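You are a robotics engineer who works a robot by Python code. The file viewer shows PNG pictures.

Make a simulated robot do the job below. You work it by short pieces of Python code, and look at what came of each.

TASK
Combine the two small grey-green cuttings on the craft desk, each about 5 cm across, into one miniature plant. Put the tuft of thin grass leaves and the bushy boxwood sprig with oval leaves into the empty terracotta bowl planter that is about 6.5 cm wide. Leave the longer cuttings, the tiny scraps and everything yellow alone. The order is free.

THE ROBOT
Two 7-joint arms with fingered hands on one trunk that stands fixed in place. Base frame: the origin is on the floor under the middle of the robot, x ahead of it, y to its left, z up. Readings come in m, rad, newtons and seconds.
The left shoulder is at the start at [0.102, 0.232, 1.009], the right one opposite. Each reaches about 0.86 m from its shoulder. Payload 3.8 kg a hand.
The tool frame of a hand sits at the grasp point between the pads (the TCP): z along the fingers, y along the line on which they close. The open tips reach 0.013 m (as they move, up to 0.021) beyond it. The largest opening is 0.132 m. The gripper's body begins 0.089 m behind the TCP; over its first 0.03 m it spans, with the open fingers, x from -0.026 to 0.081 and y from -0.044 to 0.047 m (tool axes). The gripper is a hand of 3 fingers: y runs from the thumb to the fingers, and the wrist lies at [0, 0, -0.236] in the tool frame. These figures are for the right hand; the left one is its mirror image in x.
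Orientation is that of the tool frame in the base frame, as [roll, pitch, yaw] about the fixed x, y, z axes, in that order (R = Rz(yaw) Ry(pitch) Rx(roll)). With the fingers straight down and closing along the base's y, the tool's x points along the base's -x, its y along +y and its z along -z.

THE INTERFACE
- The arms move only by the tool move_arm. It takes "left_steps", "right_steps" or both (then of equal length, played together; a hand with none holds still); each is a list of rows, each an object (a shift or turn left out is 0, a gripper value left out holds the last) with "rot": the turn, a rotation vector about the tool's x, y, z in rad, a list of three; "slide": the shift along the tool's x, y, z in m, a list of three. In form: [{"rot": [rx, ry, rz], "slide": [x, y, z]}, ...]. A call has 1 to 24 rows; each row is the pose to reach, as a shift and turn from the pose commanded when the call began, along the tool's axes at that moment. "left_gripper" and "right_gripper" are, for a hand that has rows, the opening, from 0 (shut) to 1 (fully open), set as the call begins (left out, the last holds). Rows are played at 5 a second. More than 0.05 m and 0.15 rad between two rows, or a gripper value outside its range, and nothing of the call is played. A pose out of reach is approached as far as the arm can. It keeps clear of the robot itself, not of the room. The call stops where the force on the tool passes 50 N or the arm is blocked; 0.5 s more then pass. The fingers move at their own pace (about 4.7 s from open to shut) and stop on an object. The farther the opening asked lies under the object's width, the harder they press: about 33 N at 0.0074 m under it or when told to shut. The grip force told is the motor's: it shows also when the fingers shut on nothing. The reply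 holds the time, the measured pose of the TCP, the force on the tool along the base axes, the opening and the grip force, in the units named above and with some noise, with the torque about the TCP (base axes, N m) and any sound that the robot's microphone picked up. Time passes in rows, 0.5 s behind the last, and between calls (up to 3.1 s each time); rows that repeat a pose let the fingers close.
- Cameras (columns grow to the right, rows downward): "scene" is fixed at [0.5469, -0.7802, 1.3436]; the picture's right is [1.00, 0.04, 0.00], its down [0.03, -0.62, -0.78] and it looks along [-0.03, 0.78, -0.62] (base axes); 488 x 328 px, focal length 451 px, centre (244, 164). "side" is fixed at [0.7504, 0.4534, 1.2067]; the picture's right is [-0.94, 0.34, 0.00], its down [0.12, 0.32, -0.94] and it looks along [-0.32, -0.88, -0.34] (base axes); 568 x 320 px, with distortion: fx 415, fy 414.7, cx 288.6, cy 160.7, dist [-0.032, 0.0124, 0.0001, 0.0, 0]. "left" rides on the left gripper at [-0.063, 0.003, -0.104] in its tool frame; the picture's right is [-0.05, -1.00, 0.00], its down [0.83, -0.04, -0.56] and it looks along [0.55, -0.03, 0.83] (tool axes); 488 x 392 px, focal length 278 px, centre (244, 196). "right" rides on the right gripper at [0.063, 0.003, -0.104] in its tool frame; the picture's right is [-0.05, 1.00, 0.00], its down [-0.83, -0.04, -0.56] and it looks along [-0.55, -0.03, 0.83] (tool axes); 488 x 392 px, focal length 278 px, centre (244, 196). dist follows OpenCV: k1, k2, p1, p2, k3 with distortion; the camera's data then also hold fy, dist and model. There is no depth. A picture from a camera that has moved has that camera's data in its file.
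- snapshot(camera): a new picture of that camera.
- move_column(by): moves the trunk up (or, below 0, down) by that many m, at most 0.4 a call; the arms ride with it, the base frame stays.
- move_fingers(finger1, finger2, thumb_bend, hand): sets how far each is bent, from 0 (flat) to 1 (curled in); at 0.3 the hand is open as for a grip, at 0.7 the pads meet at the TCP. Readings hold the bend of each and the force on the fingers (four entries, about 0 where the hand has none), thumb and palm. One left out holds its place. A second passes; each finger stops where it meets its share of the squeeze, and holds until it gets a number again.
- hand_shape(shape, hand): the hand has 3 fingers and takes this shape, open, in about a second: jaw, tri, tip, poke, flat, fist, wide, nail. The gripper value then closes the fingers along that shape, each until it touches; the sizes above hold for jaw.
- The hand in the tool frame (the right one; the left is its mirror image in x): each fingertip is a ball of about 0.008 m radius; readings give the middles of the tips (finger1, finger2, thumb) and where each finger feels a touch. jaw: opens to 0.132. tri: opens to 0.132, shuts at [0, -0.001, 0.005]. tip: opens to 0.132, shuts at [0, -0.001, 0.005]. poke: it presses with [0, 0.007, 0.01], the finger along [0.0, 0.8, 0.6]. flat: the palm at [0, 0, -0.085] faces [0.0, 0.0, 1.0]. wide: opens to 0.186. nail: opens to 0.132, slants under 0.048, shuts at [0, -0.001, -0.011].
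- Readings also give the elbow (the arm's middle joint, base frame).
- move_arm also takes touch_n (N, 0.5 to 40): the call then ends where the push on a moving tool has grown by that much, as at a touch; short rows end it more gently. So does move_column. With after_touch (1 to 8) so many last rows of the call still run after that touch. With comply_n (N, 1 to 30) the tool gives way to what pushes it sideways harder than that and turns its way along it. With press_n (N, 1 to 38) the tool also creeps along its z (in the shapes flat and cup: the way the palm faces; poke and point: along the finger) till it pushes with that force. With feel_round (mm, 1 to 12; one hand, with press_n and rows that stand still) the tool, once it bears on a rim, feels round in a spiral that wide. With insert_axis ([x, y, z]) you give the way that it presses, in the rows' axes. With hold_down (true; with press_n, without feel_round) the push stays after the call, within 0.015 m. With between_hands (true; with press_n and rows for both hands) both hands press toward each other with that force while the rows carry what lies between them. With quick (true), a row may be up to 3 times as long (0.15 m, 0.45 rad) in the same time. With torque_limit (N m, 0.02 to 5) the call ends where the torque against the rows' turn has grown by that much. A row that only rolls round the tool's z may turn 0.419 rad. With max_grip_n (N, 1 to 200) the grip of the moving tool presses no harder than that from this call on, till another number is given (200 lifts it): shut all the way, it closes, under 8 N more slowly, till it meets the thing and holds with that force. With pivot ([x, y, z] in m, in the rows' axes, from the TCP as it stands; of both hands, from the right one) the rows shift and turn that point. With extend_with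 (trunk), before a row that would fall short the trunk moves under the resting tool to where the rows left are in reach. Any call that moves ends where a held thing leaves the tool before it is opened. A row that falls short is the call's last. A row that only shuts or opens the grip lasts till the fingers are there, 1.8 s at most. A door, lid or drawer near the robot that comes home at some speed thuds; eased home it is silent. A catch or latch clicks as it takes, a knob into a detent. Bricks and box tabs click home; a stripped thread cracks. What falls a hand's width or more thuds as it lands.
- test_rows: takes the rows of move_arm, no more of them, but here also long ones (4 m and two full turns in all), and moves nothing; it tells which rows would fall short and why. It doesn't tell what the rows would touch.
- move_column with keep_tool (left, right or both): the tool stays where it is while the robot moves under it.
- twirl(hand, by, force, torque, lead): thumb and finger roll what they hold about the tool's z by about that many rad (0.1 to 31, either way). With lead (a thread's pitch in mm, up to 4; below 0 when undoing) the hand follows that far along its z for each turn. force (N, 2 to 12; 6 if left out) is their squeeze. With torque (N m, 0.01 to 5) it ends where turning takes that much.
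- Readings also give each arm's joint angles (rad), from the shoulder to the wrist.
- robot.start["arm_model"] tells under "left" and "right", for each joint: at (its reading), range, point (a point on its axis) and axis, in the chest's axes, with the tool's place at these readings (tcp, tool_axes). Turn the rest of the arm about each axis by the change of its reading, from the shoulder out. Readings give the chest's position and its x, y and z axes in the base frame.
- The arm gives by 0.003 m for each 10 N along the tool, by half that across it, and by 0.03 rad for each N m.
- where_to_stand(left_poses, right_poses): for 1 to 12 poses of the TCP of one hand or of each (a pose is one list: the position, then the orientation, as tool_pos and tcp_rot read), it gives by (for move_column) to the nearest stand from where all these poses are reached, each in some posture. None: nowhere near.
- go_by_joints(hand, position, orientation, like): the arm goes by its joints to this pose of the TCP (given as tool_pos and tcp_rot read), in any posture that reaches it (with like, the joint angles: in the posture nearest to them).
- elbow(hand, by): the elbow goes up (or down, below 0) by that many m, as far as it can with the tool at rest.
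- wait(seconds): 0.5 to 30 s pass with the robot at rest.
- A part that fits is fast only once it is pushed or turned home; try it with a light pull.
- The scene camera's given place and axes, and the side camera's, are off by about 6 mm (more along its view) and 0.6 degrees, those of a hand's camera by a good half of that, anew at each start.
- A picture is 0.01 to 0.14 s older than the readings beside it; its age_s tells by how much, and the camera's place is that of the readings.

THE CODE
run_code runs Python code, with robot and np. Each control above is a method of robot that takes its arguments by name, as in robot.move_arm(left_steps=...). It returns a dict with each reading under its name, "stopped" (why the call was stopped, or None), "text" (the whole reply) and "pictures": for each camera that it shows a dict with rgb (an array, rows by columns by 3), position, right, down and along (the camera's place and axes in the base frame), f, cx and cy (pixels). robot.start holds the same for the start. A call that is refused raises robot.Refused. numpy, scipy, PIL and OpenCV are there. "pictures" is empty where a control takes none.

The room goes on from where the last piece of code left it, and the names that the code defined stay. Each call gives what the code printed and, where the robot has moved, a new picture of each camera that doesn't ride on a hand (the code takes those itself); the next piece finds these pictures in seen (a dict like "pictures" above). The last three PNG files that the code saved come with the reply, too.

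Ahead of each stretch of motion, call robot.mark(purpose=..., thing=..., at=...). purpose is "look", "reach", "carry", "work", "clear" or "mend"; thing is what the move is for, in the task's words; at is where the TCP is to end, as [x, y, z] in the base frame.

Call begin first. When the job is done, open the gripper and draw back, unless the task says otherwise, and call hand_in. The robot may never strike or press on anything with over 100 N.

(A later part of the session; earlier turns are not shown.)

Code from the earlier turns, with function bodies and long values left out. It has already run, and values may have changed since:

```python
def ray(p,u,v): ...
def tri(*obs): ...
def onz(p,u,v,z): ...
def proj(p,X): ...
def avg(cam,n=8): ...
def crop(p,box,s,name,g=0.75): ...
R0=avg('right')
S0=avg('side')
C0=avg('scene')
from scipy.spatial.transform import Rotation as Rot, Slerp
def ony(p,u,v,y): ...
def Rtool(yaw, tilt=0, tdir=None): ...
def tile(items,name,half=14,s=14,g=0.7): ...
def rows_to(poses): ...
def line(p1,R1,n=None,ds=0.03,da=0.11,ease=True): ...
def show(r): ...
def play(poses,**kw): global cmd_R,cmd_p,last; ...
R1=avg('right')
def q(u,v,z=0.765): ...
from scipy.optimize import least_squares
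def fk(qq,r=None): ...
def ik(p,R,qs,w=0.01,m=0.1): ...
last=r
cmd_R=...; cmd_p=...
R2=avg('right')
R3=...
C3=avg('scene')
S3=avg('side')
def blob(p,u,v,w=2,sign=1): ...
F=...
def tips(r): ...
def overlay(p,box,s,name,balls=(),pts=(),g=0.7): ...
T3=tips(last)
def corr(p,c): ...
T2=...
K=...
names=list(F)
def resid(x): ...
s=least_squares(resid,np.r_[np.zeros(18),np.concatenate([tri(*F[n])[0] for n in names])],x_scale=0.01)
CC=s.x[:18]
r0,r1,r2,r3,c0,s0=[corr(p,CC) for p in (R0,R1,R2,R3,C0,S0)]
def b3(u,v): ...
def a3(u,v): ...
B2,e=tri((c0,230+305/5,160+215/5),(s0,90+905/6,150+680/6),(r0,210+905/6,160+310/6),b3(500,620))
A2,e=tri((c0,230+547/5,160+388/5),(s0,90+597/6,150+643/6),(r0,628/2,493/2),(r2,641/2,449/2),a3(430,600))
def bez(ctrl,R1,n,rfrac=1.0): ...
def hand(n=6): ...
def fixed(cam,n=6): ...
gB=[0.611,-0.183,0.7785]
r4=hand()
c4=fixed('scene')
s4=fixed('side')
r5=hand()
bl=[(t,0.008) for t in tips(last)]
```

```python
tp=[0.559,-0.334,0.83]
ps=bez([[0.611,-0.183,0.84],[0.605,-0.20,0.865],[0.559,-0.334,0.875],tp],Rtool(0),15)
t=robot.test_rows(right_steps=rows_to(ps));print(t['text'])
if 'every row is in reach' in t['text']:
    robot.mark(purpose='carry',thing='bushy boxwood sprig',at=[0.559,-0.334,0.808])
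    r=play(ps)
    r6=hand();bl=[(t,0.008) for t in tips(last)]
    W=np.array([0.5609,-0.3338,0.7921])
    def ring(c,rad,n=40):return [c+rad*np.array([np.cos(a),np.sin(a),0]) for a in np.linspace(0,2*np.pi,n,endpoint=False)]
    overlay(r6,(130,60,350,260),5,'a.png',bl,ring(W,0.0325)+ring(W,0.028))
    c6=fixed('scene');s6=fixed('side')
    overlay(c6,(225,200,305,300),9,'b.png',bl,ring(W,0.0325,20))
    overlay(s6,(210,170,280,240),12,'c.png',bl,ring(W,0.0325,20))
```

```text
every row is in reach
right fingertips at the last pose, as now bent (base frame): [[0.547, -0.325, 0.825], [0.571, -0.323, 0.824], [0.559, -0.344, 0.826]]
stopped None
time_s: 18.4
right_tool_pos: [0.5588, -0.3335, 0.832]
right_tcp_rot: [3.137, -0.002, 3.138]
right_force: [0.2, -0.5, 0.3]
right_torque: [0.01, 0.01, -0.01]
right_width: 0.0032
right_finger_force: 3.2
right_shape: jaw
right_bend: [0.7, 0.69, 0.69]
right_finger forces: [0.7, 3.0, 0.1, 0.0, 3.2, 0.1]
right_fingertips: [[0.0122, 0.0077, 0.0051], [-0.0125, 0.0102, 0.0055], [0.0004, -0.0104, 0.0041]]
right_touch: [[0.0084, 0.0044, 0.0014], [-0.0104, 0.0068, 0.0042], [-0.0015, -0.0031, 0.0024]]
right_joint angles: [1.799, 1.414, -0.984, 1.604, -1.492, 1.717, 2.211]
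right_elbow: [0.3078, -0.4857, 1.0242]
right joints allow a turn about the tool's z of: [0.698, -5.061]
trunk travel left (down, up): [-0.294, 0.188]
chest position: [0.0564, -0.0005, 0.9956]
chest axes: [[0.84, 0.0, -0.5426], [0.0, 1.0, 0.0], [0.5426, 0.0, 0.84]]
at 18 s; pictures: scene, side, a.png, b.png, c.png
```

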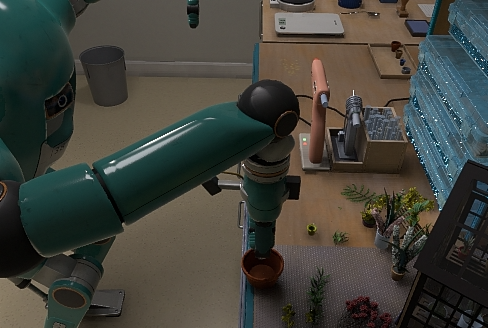

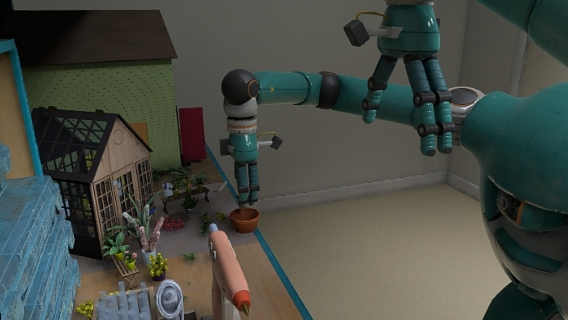

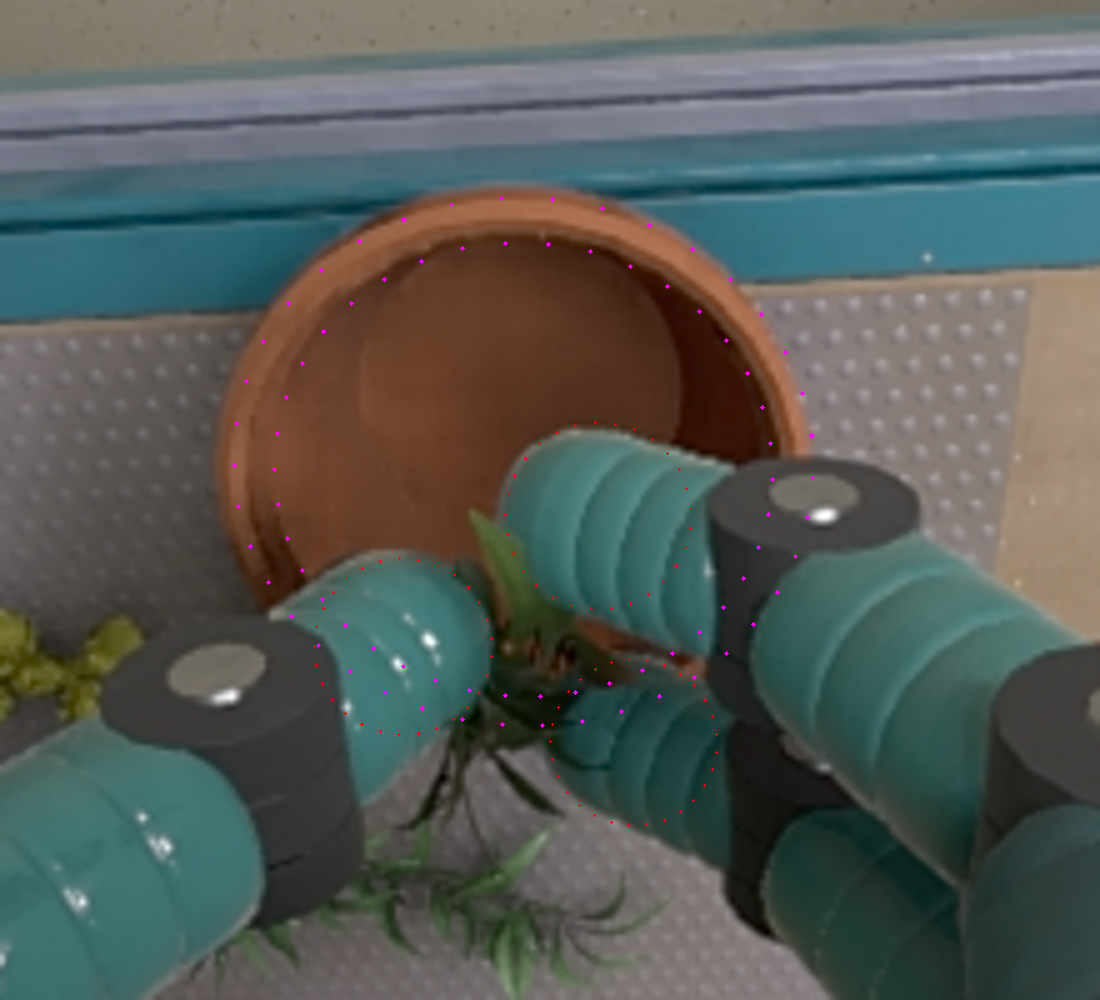

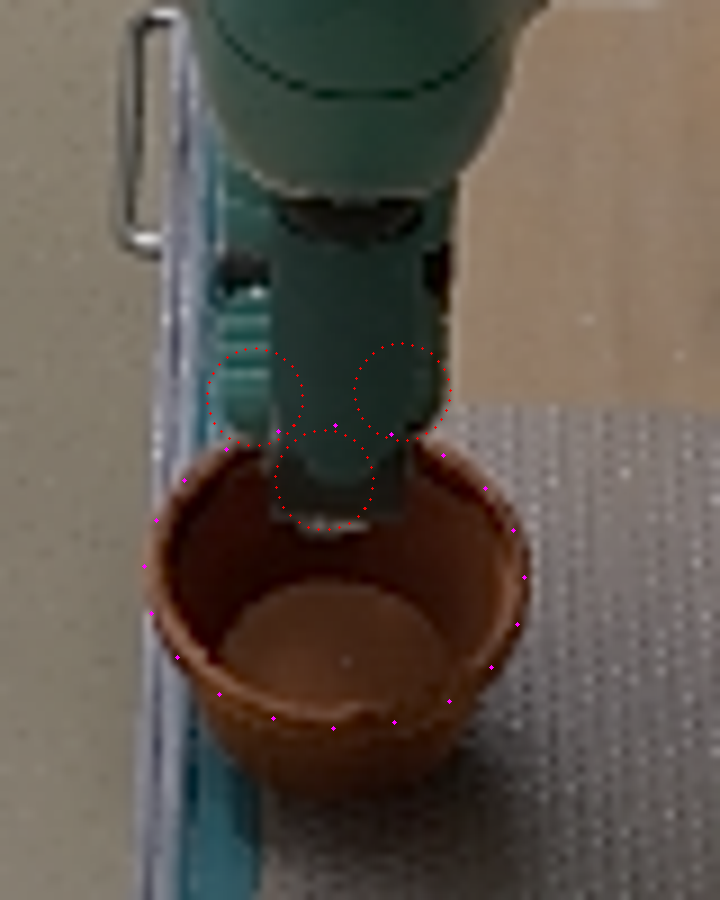

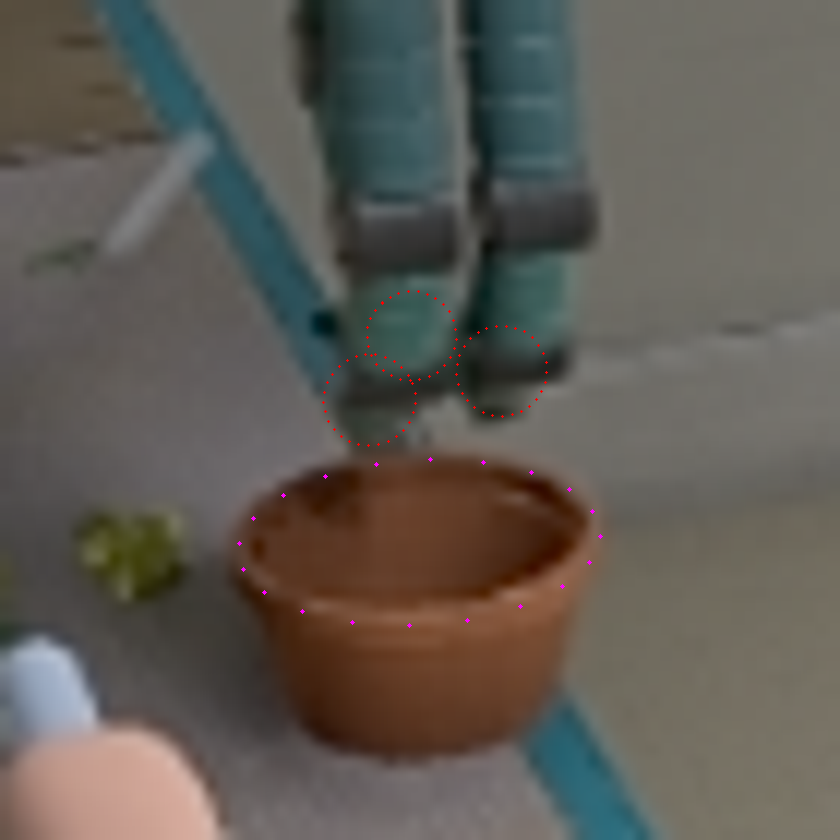

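```python
tp=[0.558,-0.336,0.8075]
robot.mark(purpose='carry',thing='bushy boxwood sprig',at=tp)
r=play(line(tp,Rtool(0),n=4),touch_n=3)
robot.mark(purpose='clear',thing='bushy boxwood sprig',at=tp)
r=play([(cmd_p,cmd_R)],right_gripper=0.24)
r7=hand();bl=[(t,0.008) for t in tips(last)]
overlay(r7,(130,80,350,280),5,'a.png')
```

```text
stopped None
time_s: 19.7
right_tool_pos: [0.5571, -0.3362, 0.8092]
right_tcp_rot: [3.138, -0.002, 3.138]
right_force: [-0.9, 0.0, 0.4]
right_torque: [-0.01, 0.0, -0.02]
right_width: 0.0032
right_finger_force: 3.3
right_shape: jaw
right_bend: [0.7, 0.69, 0.69]
right_finger forces: [0.7, 3.0, 0.1, 0.0, 3.1, 0.0]
right_fingertips: [[0.0122, 0.0077, 0.0051], [-0.0125, 0.0102, 0.0055], [0.0004, -0.0104, 0.0041]]
right_touch: [[0.0072, 0.0028, 0.0008], [-0.0099, 0.0074, 0.0038], [-0.0023, -0.0037, 0.0029]]
right_joint angles: [1.751, 1.417, -0.993, 1.627, -1.51, 1.669, 2.215]
right_elbow: [0.3048, -0.488, 1.0144]
right joints allow a turn about the tool's z of: [0.698, -5.061]
trunk travel left (down, up): [-0.294, 0.188]
chest position: [0.0564, -0.0005, 0.9956]
chest axes: [[0.84, 0.0, -0.5426], [0.0, 1.0, 0.0], [0.5426, 0.0, 0.84]]
stopped None
time_s: 21.4
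right_tool_pos: [0.5572, -0.3363, 0.8097]
right_tcp_rot: [3.138, -0.002, 3.138]
right_force: [1.0, -0.9, 0.9]
right_mean force: [0.09, -0.13, 0.34]
right_torque: [0.01, -0.01, 0.0]
right_width: 0.0314
right_finger_force: 0.0
right_shape: jaw
right_bend: [0.61, 0.61, 0.6]
right_finger forces: [1.1, 0.1, 0.0, 0.1, 0.6, 0.1]
right_fingertips: [[0.012, 0.0224, 0.0052], [-0.0126, 0.0222, 0.005], [-0.0002, -0.0244, 0.0039]]
right_touch: [[0.0159, 0.0232, 0.0141], -, [0.0051, -0.0275, 0.0127]]
right_joint angles: [1.752, 1.417, -0.993, 1.625, -1.51, 1.669, 2.215]
right_elbow: [0.3048, -0.488, 1.0144]
right joints allow a turn about the tool's z of: [0.698, -5.061]
trunk travel left (down, up): [-0.294, 0.188]
chest position: [0.0563, -0.0005, 0.9956]
chest axes: [[0.8401, 0.0, -0.5425], [0.0, 1.0, 0.0], [0.5425, 0.0, 0.8401]]
at 21 s; pictures: scene, side, a.png
```

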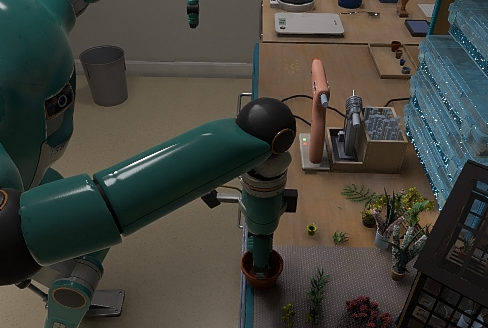

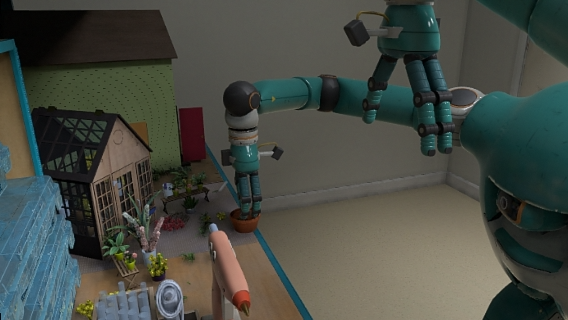

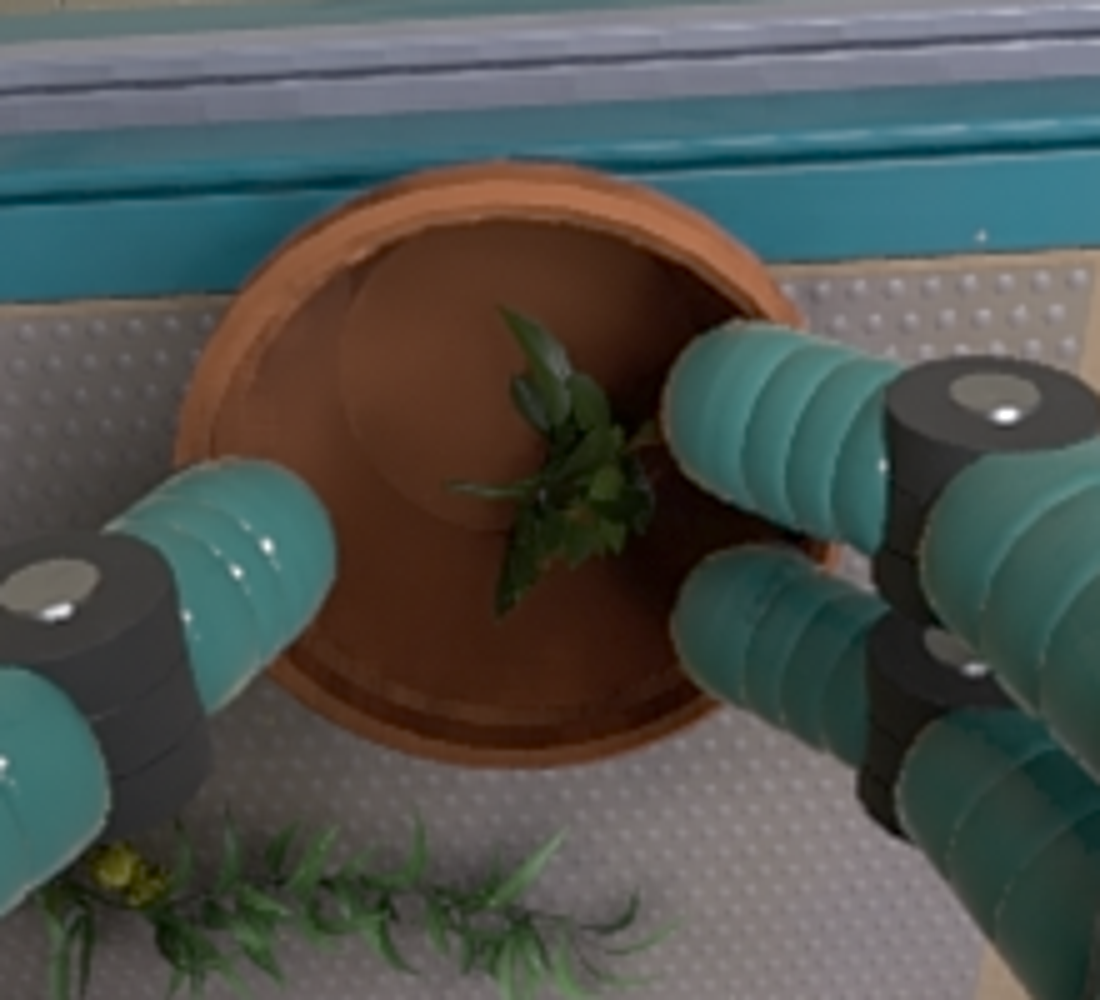

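```python
def cs(u,v):return (c0,230+u/5,160+v/5)
def ss(u,v):return (s0,90+u/6,150+v/6)
for n1,a in dict(p1=(727,258),p2=(800,190),p3=(862,290),l1=(773,140),l2=(818,155),w1=(832,330),w2=(905,338),w3=(975,380),l3=(748,400)).items():
    for n2,b in dict(p1=(432,410),p2=(408,495),p3=(310,468),l1=(432,240),l2=(228,260),w1=(343,330),w2=(205,380),l3=(100,480)).items():
        X,e=tri(cs(*a),ss(*b))
        if e[0]<0.003:print(n1,n2,X,e,proj(r2,X),proj(r3,X))
print('vase',onz(r3,378/2,572/2,0.761),'purple',onz(r3,477/2,550/2,0.761))
box=[np.array([0.6937+dx,-0.2526+dy,z]) for dx,dy,z in [(0.028,y,z) for y in (-0.06,0.06) for z in (0.78,0.8,0.82,0.84,0.86)]+[(0.055,y,z) for y in (-0.03,0.03) for z in (0.87,0.89,0.91)]]
overlay(c0,(310,130,450,290),6,'a.png',pts=box)
overlay(s0,(100,170,220,290),8,'b.png',pts=box)
overlay(r4,(40,200,300,392),4,'c.png',pts=[A2])
```

```text
p1 p1 [ 0.7351 -0.2702  0.8474] [0.0011, 0.0011] [316.7244 299.6367] [151.779  357.7097]
p1 p2 [ 0.7439 -0.2513  0.8291] [0.0006, 0.0006] [328.4342 289.6881] [184.8751 338.2289]
p1 l1 [ 0.7243 -0.3097  0.8864] [0.0027, 0.0027] [286.7646 329.5027] [ 60.6035 420.987 ]
p2 p3 [ 0.7682 -0.2391  0.8491] [0.0028, 0.0028] [340.1245 315.8397] [201.6997 380.657 ]
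p2 w1 [ 0.7549 -0.2703  0.8776] [0.0021, 0.0021] [320.6238 334.8324] [146.2542 420.9092]
l2 p3 [ 0.7712 -0.2295  0.8552] [0.0007, 0.0007] [349.3051 321.8194] [213.9506 391.1616]
l2 w1 [ 0.7579 -0.2609  0.883 ] [0.0012, 0.0012] [330.2155 340.9391] [159.5383 432.6002]
w1 p3 [ 0.7713 -0.2812  0.8281] [0.0008, 0.0008] [301.7935 302.7392] [155.2493 356.3354]
w1 w1 [ 0.7571 -0.3116  0.8596] [0.0002, 0.0002] [280.9237 321.2947] [ 97.2907 392.8621]
w3 l2 [ 0.7881 -0.3437  0.875 ] [0.002, 0.002] [254.3561 348.5983] [ 59.7437 436.6219]
w3 w2 [ 0.8005 -0.3178  0.8465] [0.0003, 0.0003] [274.0071 329.5978] [114.5456 398.0775]
l3 p1 [ 0.7357 -0.3112  0.8276] [0.0026, 0.0026] [278.7623 286.2428] [106.2273 333.1477]
l3 p2 [ 0.745  -0.2928  0.8074] [0.0009, 0.0009] [291.3371 276.5763] [140.8276 315.5945]
l3 l1 [ 0.7243 -0.3494  0.8701] [0.0015, 0.0015] [247.0677 315.5485] [ 12.1785 390.7783]
vase [ 0.7668 -0.2627  0.761 ] purple [ 0.7531 -0.2108  0.761 ]
at 21 s; pictures: a.png, b.png, c.png
```

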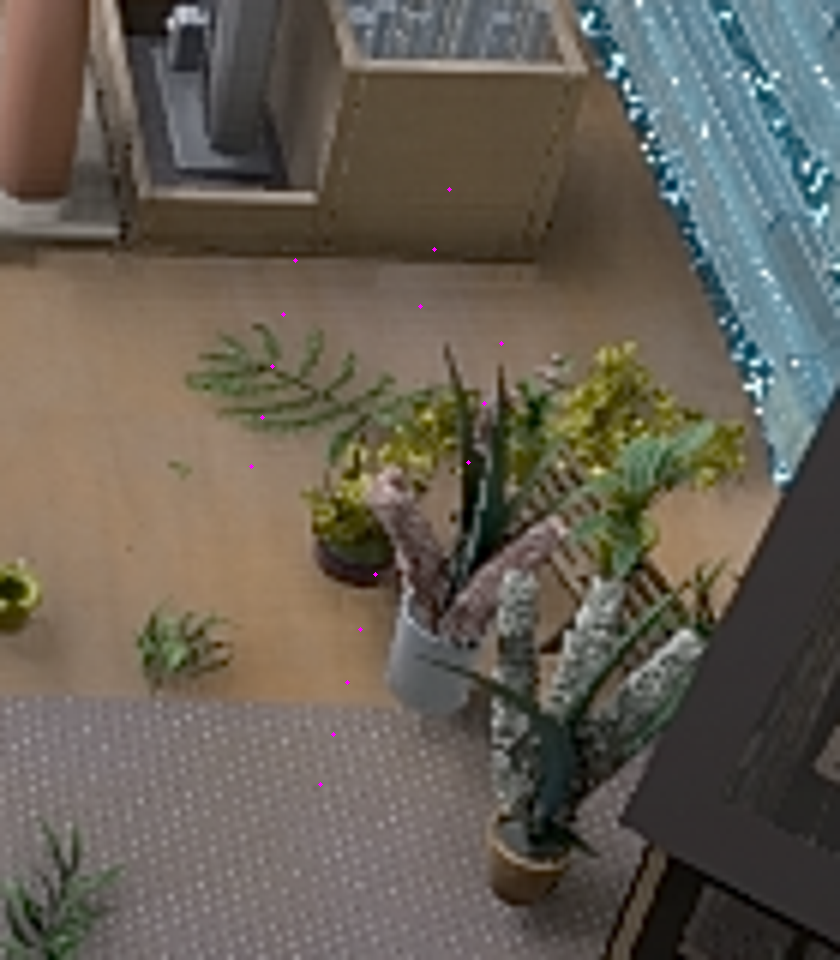

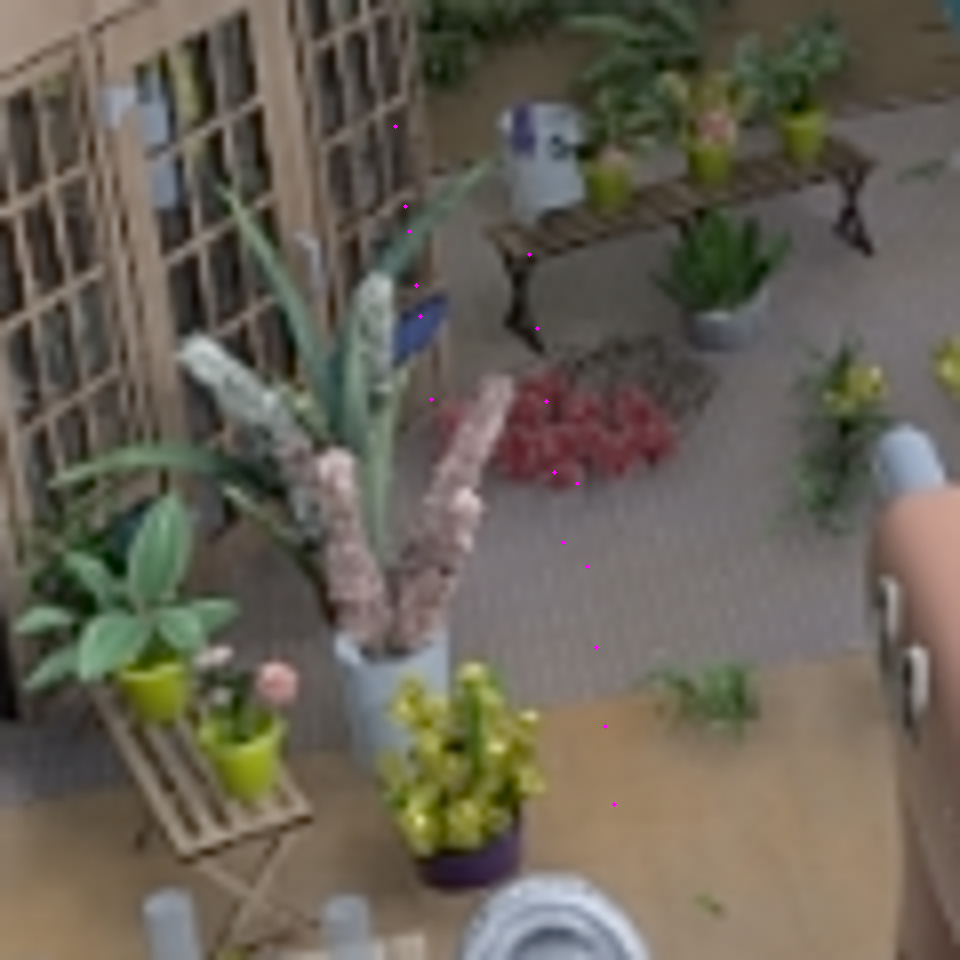

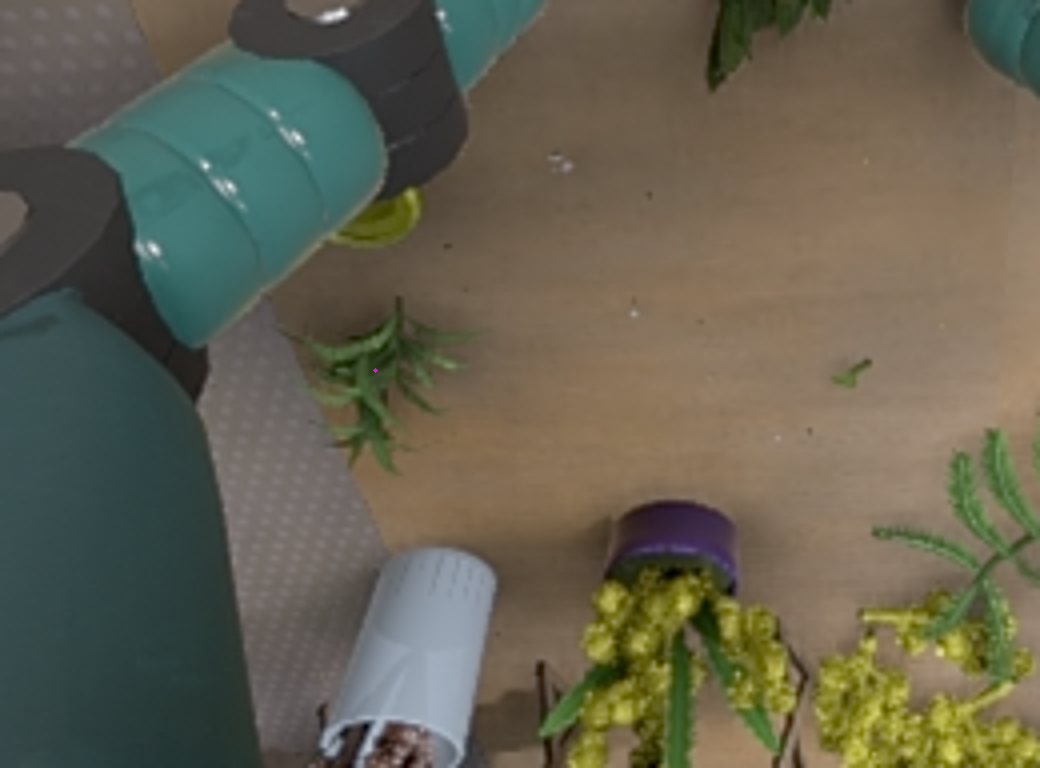

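```python
def a4(u,v):return (r4,40+u/4,200+v/4)
def a2(u,v):return (r2,304+(u-768)/12,208+(v-384)/12)
print('stem',tri(a3(533,322),a4(399,297),a2(1018,460)))
print('far',tri(a3(515,968),a4(395,473),a2(980,725)))
print('right',tri(a3(815,462),a4(485,333),a2(1120,520)))
print('left',tri(a3(150,432),a4(285,332),a2(845,505)))
print('leaf',tri(a3(690,735),a4(440,412),a2(1052,637)))
tp=[0.686,-0.252,0.82]
ps=bez([[0.558,-0.336,0.87],[0.565,-0.33,0.875],[0.68,-0.252,0.87],tp],Rtool(0,0.1),15)
t=robot.test_rows(right_steps=rows_to(ps+[(np.array([0.692,-0.252,0.776]),Rtool(0,0.1))]));print(t['text'])
print(np.array([p for p,_ in ps]))
```

```text
stem (array([ 0.6819, -0.2472,  0.7616]), [0.0002, 0.0001, 0.0002])
far (array([ 0.7097, -0.2509,  0.7745]), [0.0011, 0.0003, 0.0009])
right (array([ 0.6912, -0.2351,  0.7616]), [0.0002, 0.0001, 0.0001])
left (array([ 0.6851, -0.2656,  0.7646]), [0.0002, 0.0004, 0.0002])
leaf (array([ 0.7016, -0.2426,  0.7687]), [0.0008, 0.0006, 0.0003])
every row is in reach
right fingertips at the last pose, as now bent (base frame): [[0.681, -0.229, 0.77], [0.704, -0.229, 0.772], [0.692, -0.276, 0.772]]
[[ 0.558  -0.336   0.8147]
 [ 0.5584 -0.3357  0.8248]
 [ 0.56   -0.3345  0.8372]
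 [ 0.5651 -0.3309  0.8502]
 [ 0.5757 -0.3235  0.8596]
 [ 0.5894 -0.3141  0.8639]
 [ 0.6042 -0.304   0.8649]
 [ 0.6193 -0.2939  0.8636]
 [ 0.634  -0.2842  0.8607]
 [ 0.6479 -0.275   0.8564]
 [ 0.6606 -0.2668  0.8507]
 [ 0.6714 -0.26    0.8436]
 [ 0.6795 -0.2551  0.8354]
 [ 0.6843 -0.2526  0.8269]
 [ 0.686  -0.252   0.82  ]]
at 21 s; pictures: scene, side
```

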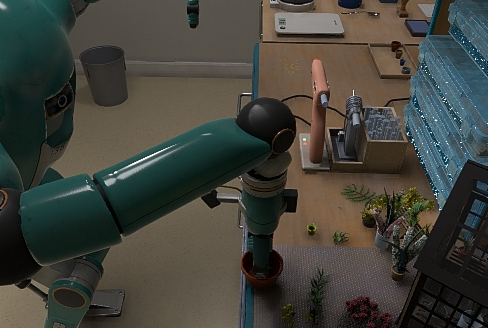

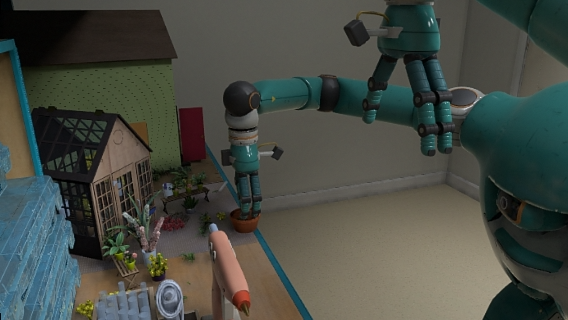

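```python
robot.mark(purpose='reach',thing='tuft of thin grass leaves',at=[0.692,-0.252,0.777])
r=play(ps)
r8=hand();bl=[(t,0.008) for t in tips(last)]
overlay(r8,(160,80,330,230),6,'a.png',bl,[A2])
c8=fixed('scene');s8=fixed('side')
overlay(c8,(230,120,430,300),5,'b.png',pts=ring(W,0.0325,20))
overlay(s8,(110,170,270,290),7,'c.png',pts=ring(W,0.0325,20))
```

```text
stopped None
time_s: 24.8
right_tool_pos: [0.6871, -0.2527, 0.8195]
right_tcp_rot: [-3.137, 0.1, 3.141]
right_force: [0.0, 0.1, 0.3]
right_torque: [-0.02, -0.03, 0.02]
right_width: 0.03
right_finger_force: 0.1
right_shape: jaw
right_bend: [0.6, 0.61, 0.61]
right_finger forces: [0.0, 0.0, 0.1, 0.0, 0.0, 0.0]
right_fingertips: [[0.012, 0.0242, 0.006], [-0.0118, 0.0237, 0.0051], [0.0002, -0.025, 0.004]]
right_joint angles: [1.963, 0.977, -1.052, 1.07, -1.714, 1.662, 2.093]
right_elbow: [0.3977, -0.3767, 1.0051]
right joints allow a turn about the tool's z of: [0.873, -5.061]
trunk travel left (down, up): [-0.294, 0.188]
chest position: [0.0564, -0.0004, 0.9956]
chest axes: [[0.84, 0.0, -0.5426], [0.0, 1.0, -0.0001], [0.5426, 0.0001, 0.84]]
at 25 s; pictures: scene, side, a.png, b.png, c.png
```

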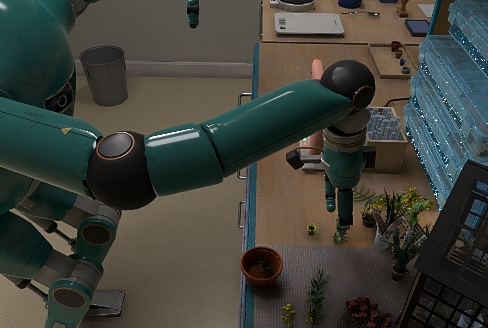

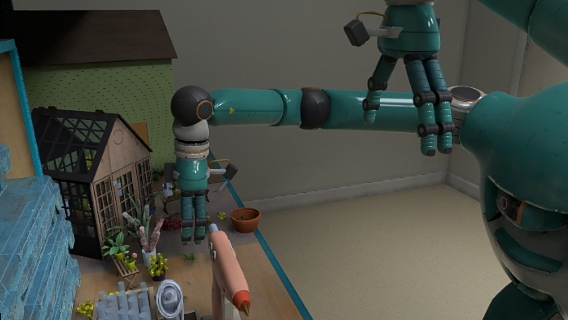

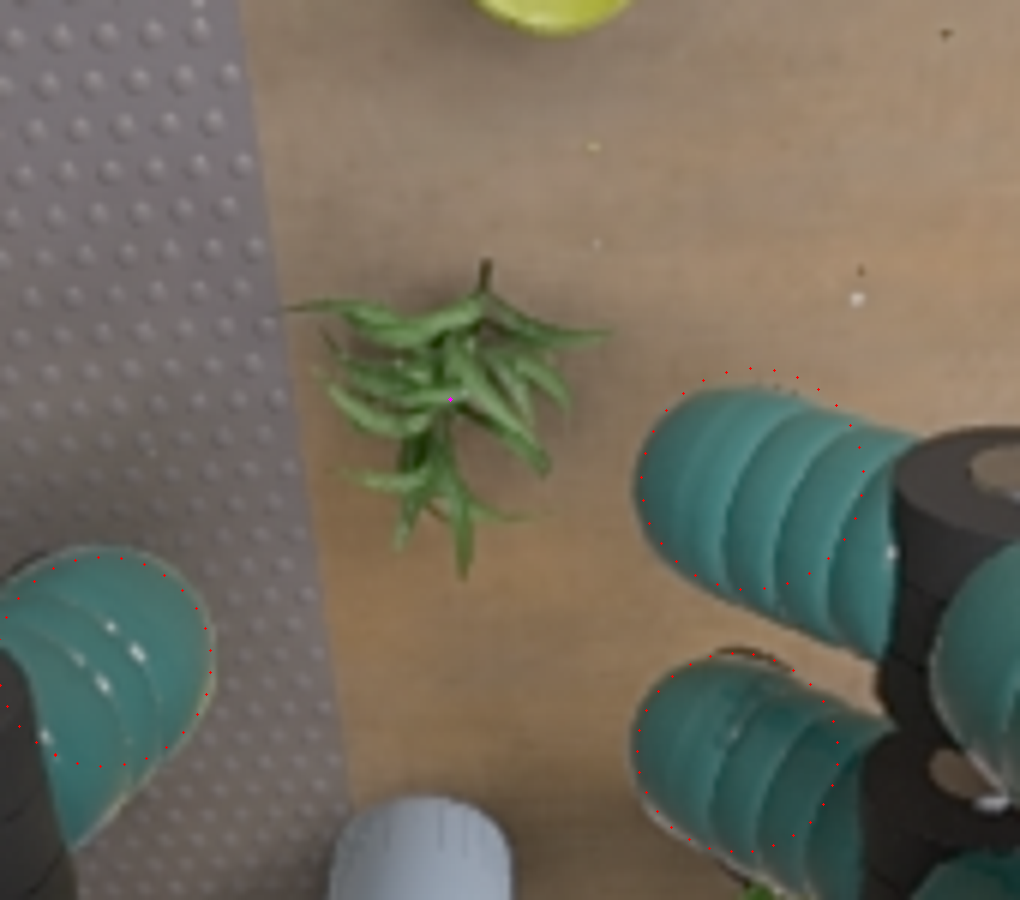

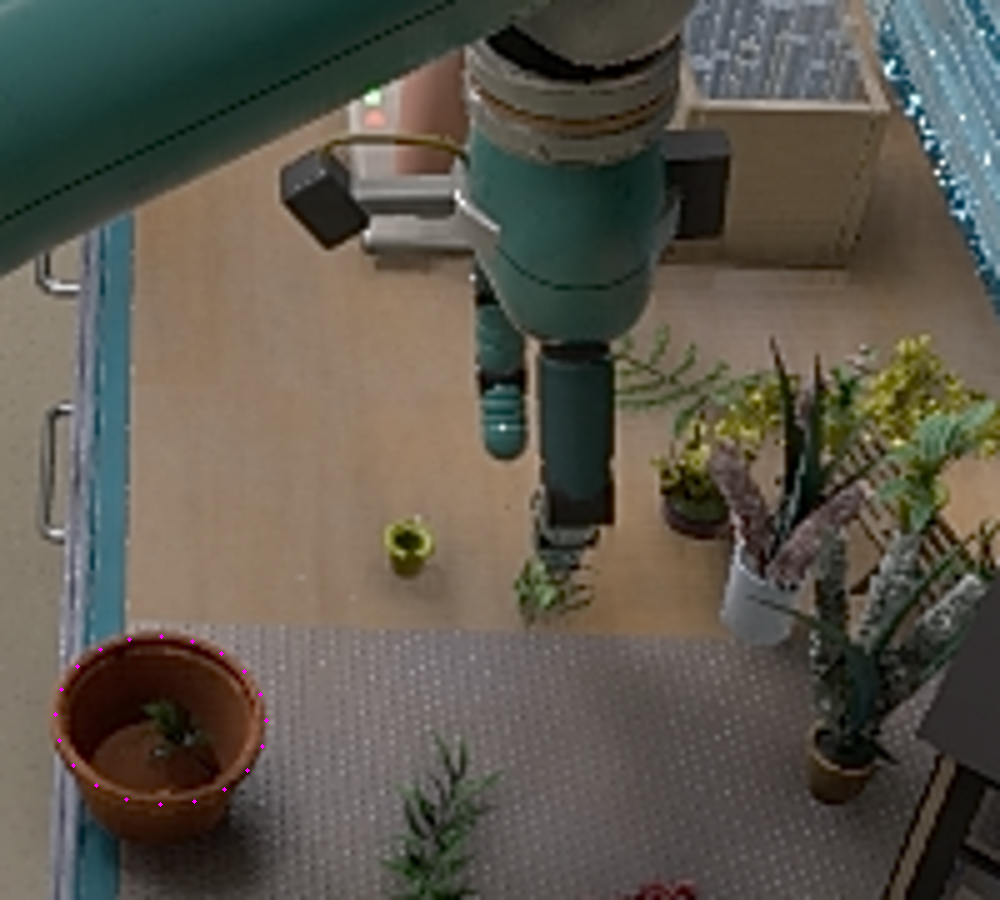

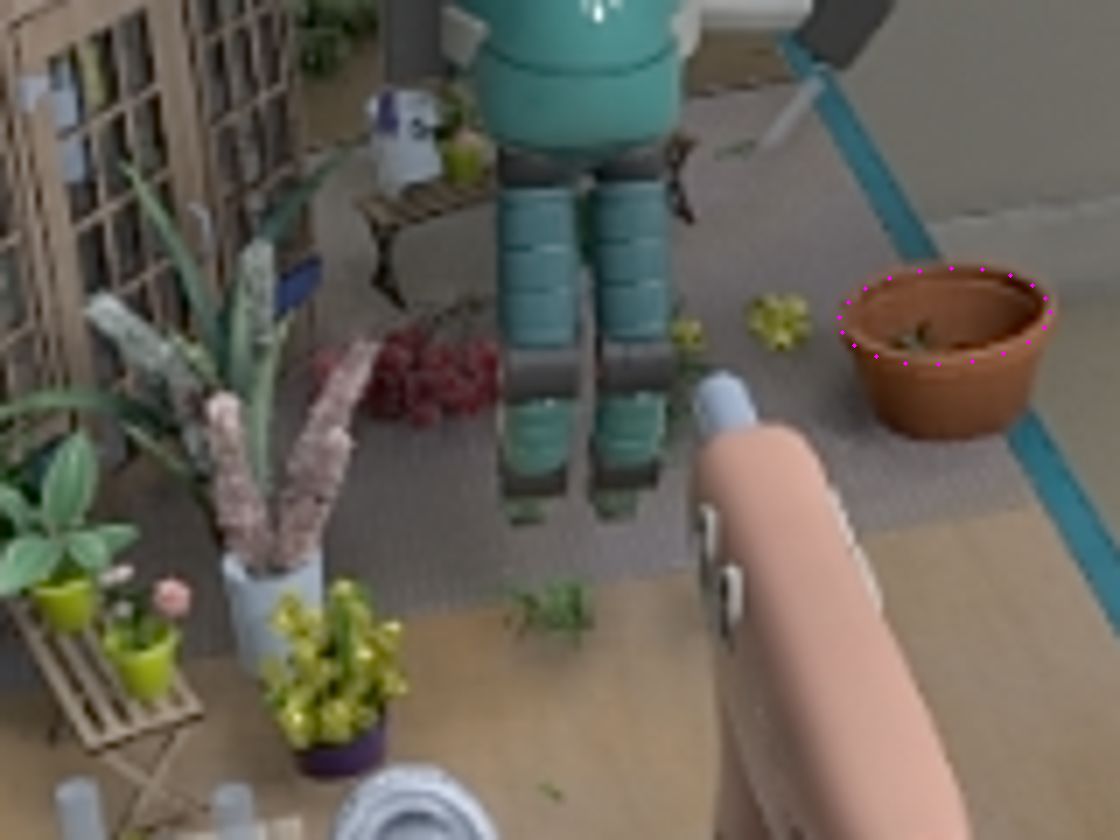

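```python
gA=[0.6915,-0.252,0.7765]
robot.mark(purpose='reach',thing='tuft of thin grass leaves',at=gA)
r=play(line(gA,Rtool(0,0.06),n=7),right_gripper=0.34,touch_n=2.5)
r9=hand();bl=[(t,0.008) for t in tips(last)]
overlay(r9,(130,110,350,280),5,'a.png',bl,[A2])
s9=fixed('side')
overlay(s9,(110,150,270,290),7,'c.png')
```

```text
stopped None
time_s: 27.1
right_tool_pos: [0.6909, -0.2532, 0.7766]
right_tcp_rot: [-3.138, 0.063, 3.14]
right_force: [-0.8, -0.8, -1.0]
right_torque: [-0.02, -0.01, 0.01]
right_width: 0.0433
right_finger_force: 0.1
right_shape: jaw
right_bend: [0.57, 0.56, 0.57]
right_finger forces: [0.1, 0.0, 0.0, 0.0, 0.0, 0.1]
right_fingertips: [[0.0108, 0.0298, 0.0059], [-0.0119, 0.0311, 0.0061], [0.0001, -0.0323, 0.0047]]
right_joint angles: [1.916, 0.927, -1.072, 0.99, -1.724, 1.614, 2.051]
right_elbow: [0.3987, -0.3641, 0.9854]
right joints allow a turn about the tool's z of: [0.873, -5.061]
trunk travel left (down, up): [-0.294, 0.188]
chest position: [0.0564, -0.0005, 0.9956]
chest axes: [[0.84, 0.0, -0.5426], [0.0, 1.0, 0.0], [0.5426, 0.0, 0.84]]
at 27 s; pictures: scene, side, a.png, c.png
```

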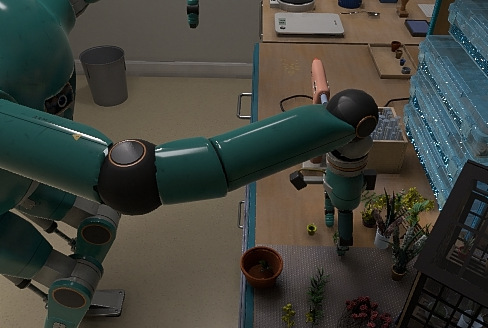

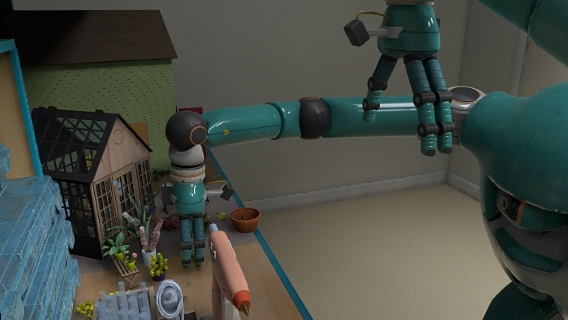

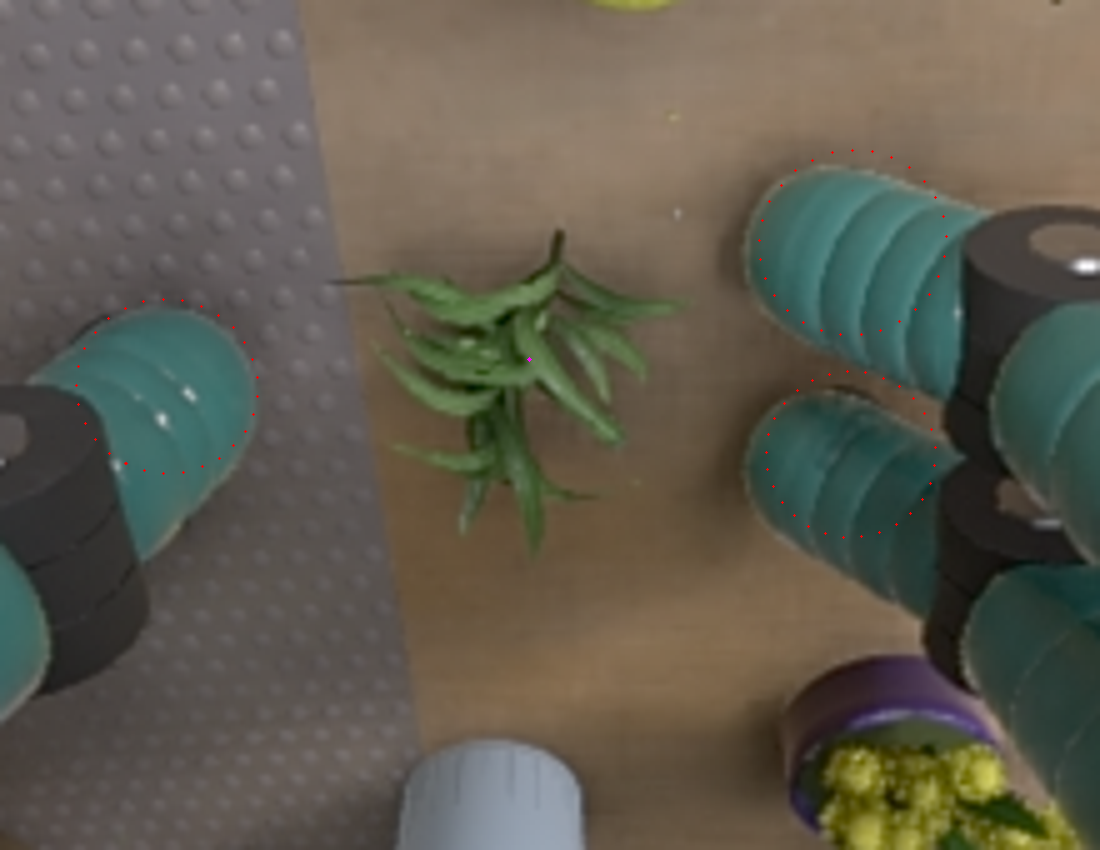

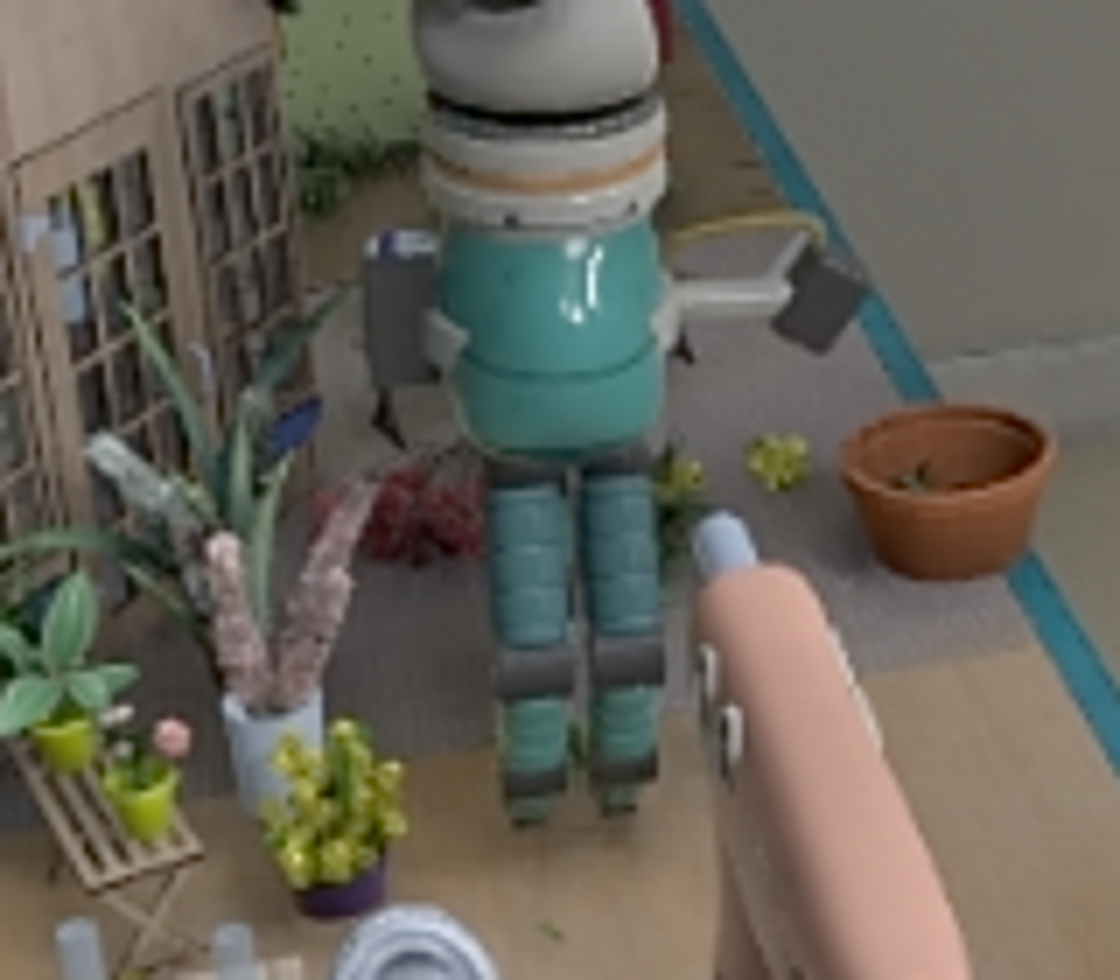

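```python
robot.mark(purpose='reach',thing='tuft of thin grass leaves',at=gA)
r=play([(cmd_p,cmd_R)]*2,right_gripper=0.0,max_grip_n=5)
r10=hand()
overlay(r10,(130,110,350,280),5,'a.png')
```

```text
stopped None
time_s: 29.1
right_tool_pos: [0.6912, -0.2531, 0.7774]
right_tcp_rot: [-3.141, 0.065, 3.14]
right_force: [-0.6, -0.8, 1.0]
right_mean force: [0.04, -0.19, 0.66]
right_torque: [-0.03, -0.02, -0.02]
right_width: 0.0102
right_finger_force: 3.4
right_shape: jaw
right_bend: [0.71, 0.66, 0.66]
right_finger forces: [0.2, 3.1, 0.0, 0.0, 3.6, 0.0]
right_fingertips: [[0.0117, 0.0071, 0.0041], [-0.0119, 0.0154, 0.0043], [-0.0005, -0.0135, 0.0036]]
right_touch: [-, [-0.0096, 0.0102, 0.0083], [-0.0003, -0.0092, 0.0069]]
right_joint angles: [1.918, 0.927, -1.072, 0.991, -1.724, 1.616, 2.053]
right_elbow: [0.3987, -0.3641, 0.9854]
right joints allow a turn about the tool's z of: [0.873, -5.061]
trunk travel left (down, up): [-0.294, 0.188]
chest position: [0.0563, -0.0004, 0.9956]
chest axes: [[0.8401, 0.0, -0.5424], [0.0, 1.0, -0.0001], [0.5424, 0.0, 0.8401]]
at 29 s; pictures: scene, side, a.png
```

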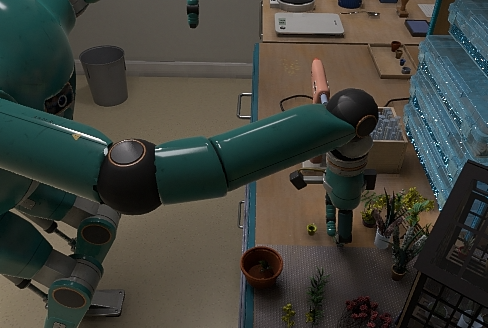

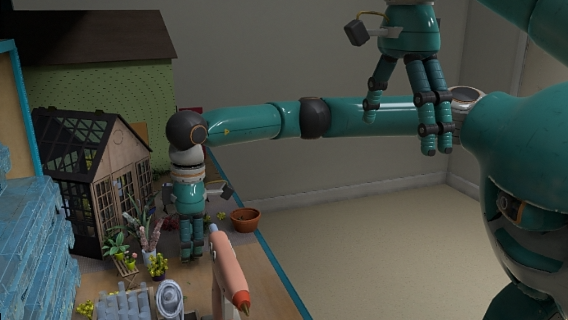

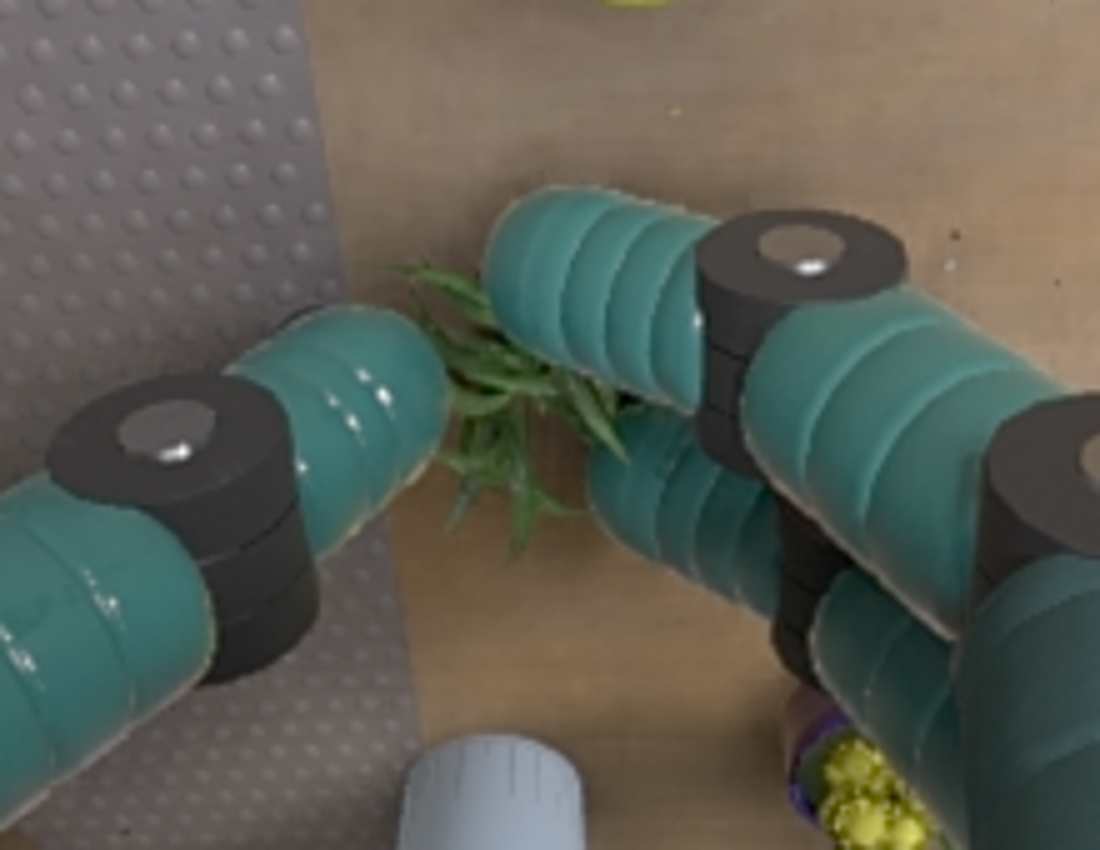

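```python
robot.mark(purpose='carry',thing='tuft of thin grass leaves',at=[0.557,-0.338,0.811])
r=play(line([0.689,-0.253,0.803],Rtool(0,0.06),n=5))
r11=hand()
overlay(r11,(130,110,350,280),5,'a.png')
s11=fixed('side')
overlay(s11,(160,200,270,290),9,'c.png')
```

```text
stopped stopped in row 5 (right hand): the held thing left the tool; the commanded pose is now the measured one
time_s: 30.4
right_tool_pos: [0.6896, -0.2525, 0.8025]
right_tcp_rot: [-3.141, 0.065, 3.14]
right_force: [0.6, 0.0, 0.3]
right_torque: [0.01, 0.0, -0.02]
right_width: 0.0
right_finger_force: 0.1
right_shape: jaw
right_bend: [0.71, 0.69, 0.7]
right_finger forces: [0.1, 0.1, 0.0, 0.0, 0.0, 0.1]
right_fingertips: [[0.0121, 0.0056, 0.005], [-0.0124, 0.0093, 0.0047], [0.0002, -0.0084, 0.0034]]
right_joint angles: [1.955, 0.941, -1.065, 1.002, -1.714, 1.66, 2.058]
right_elbow: [0.3978, -0.3653, 0.9975]
right joints allow a turn about the tool's z of: [0.873, -5.061]
trunk travel left (down, up): [-0.294, 0.187]
chest position: [0.0564, -0.0005, 0.9956]
chest axes: [[0.84, 0.0, -0.5426], [0.0, 1.0, 0.0], [0.5426, 0.0, 0.84]]
stopped in row 5 (right hand): the held thing left the tool; the commanded pose is now the measured one
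at 30 s; pictures: scene, side, a.png, c.png
```

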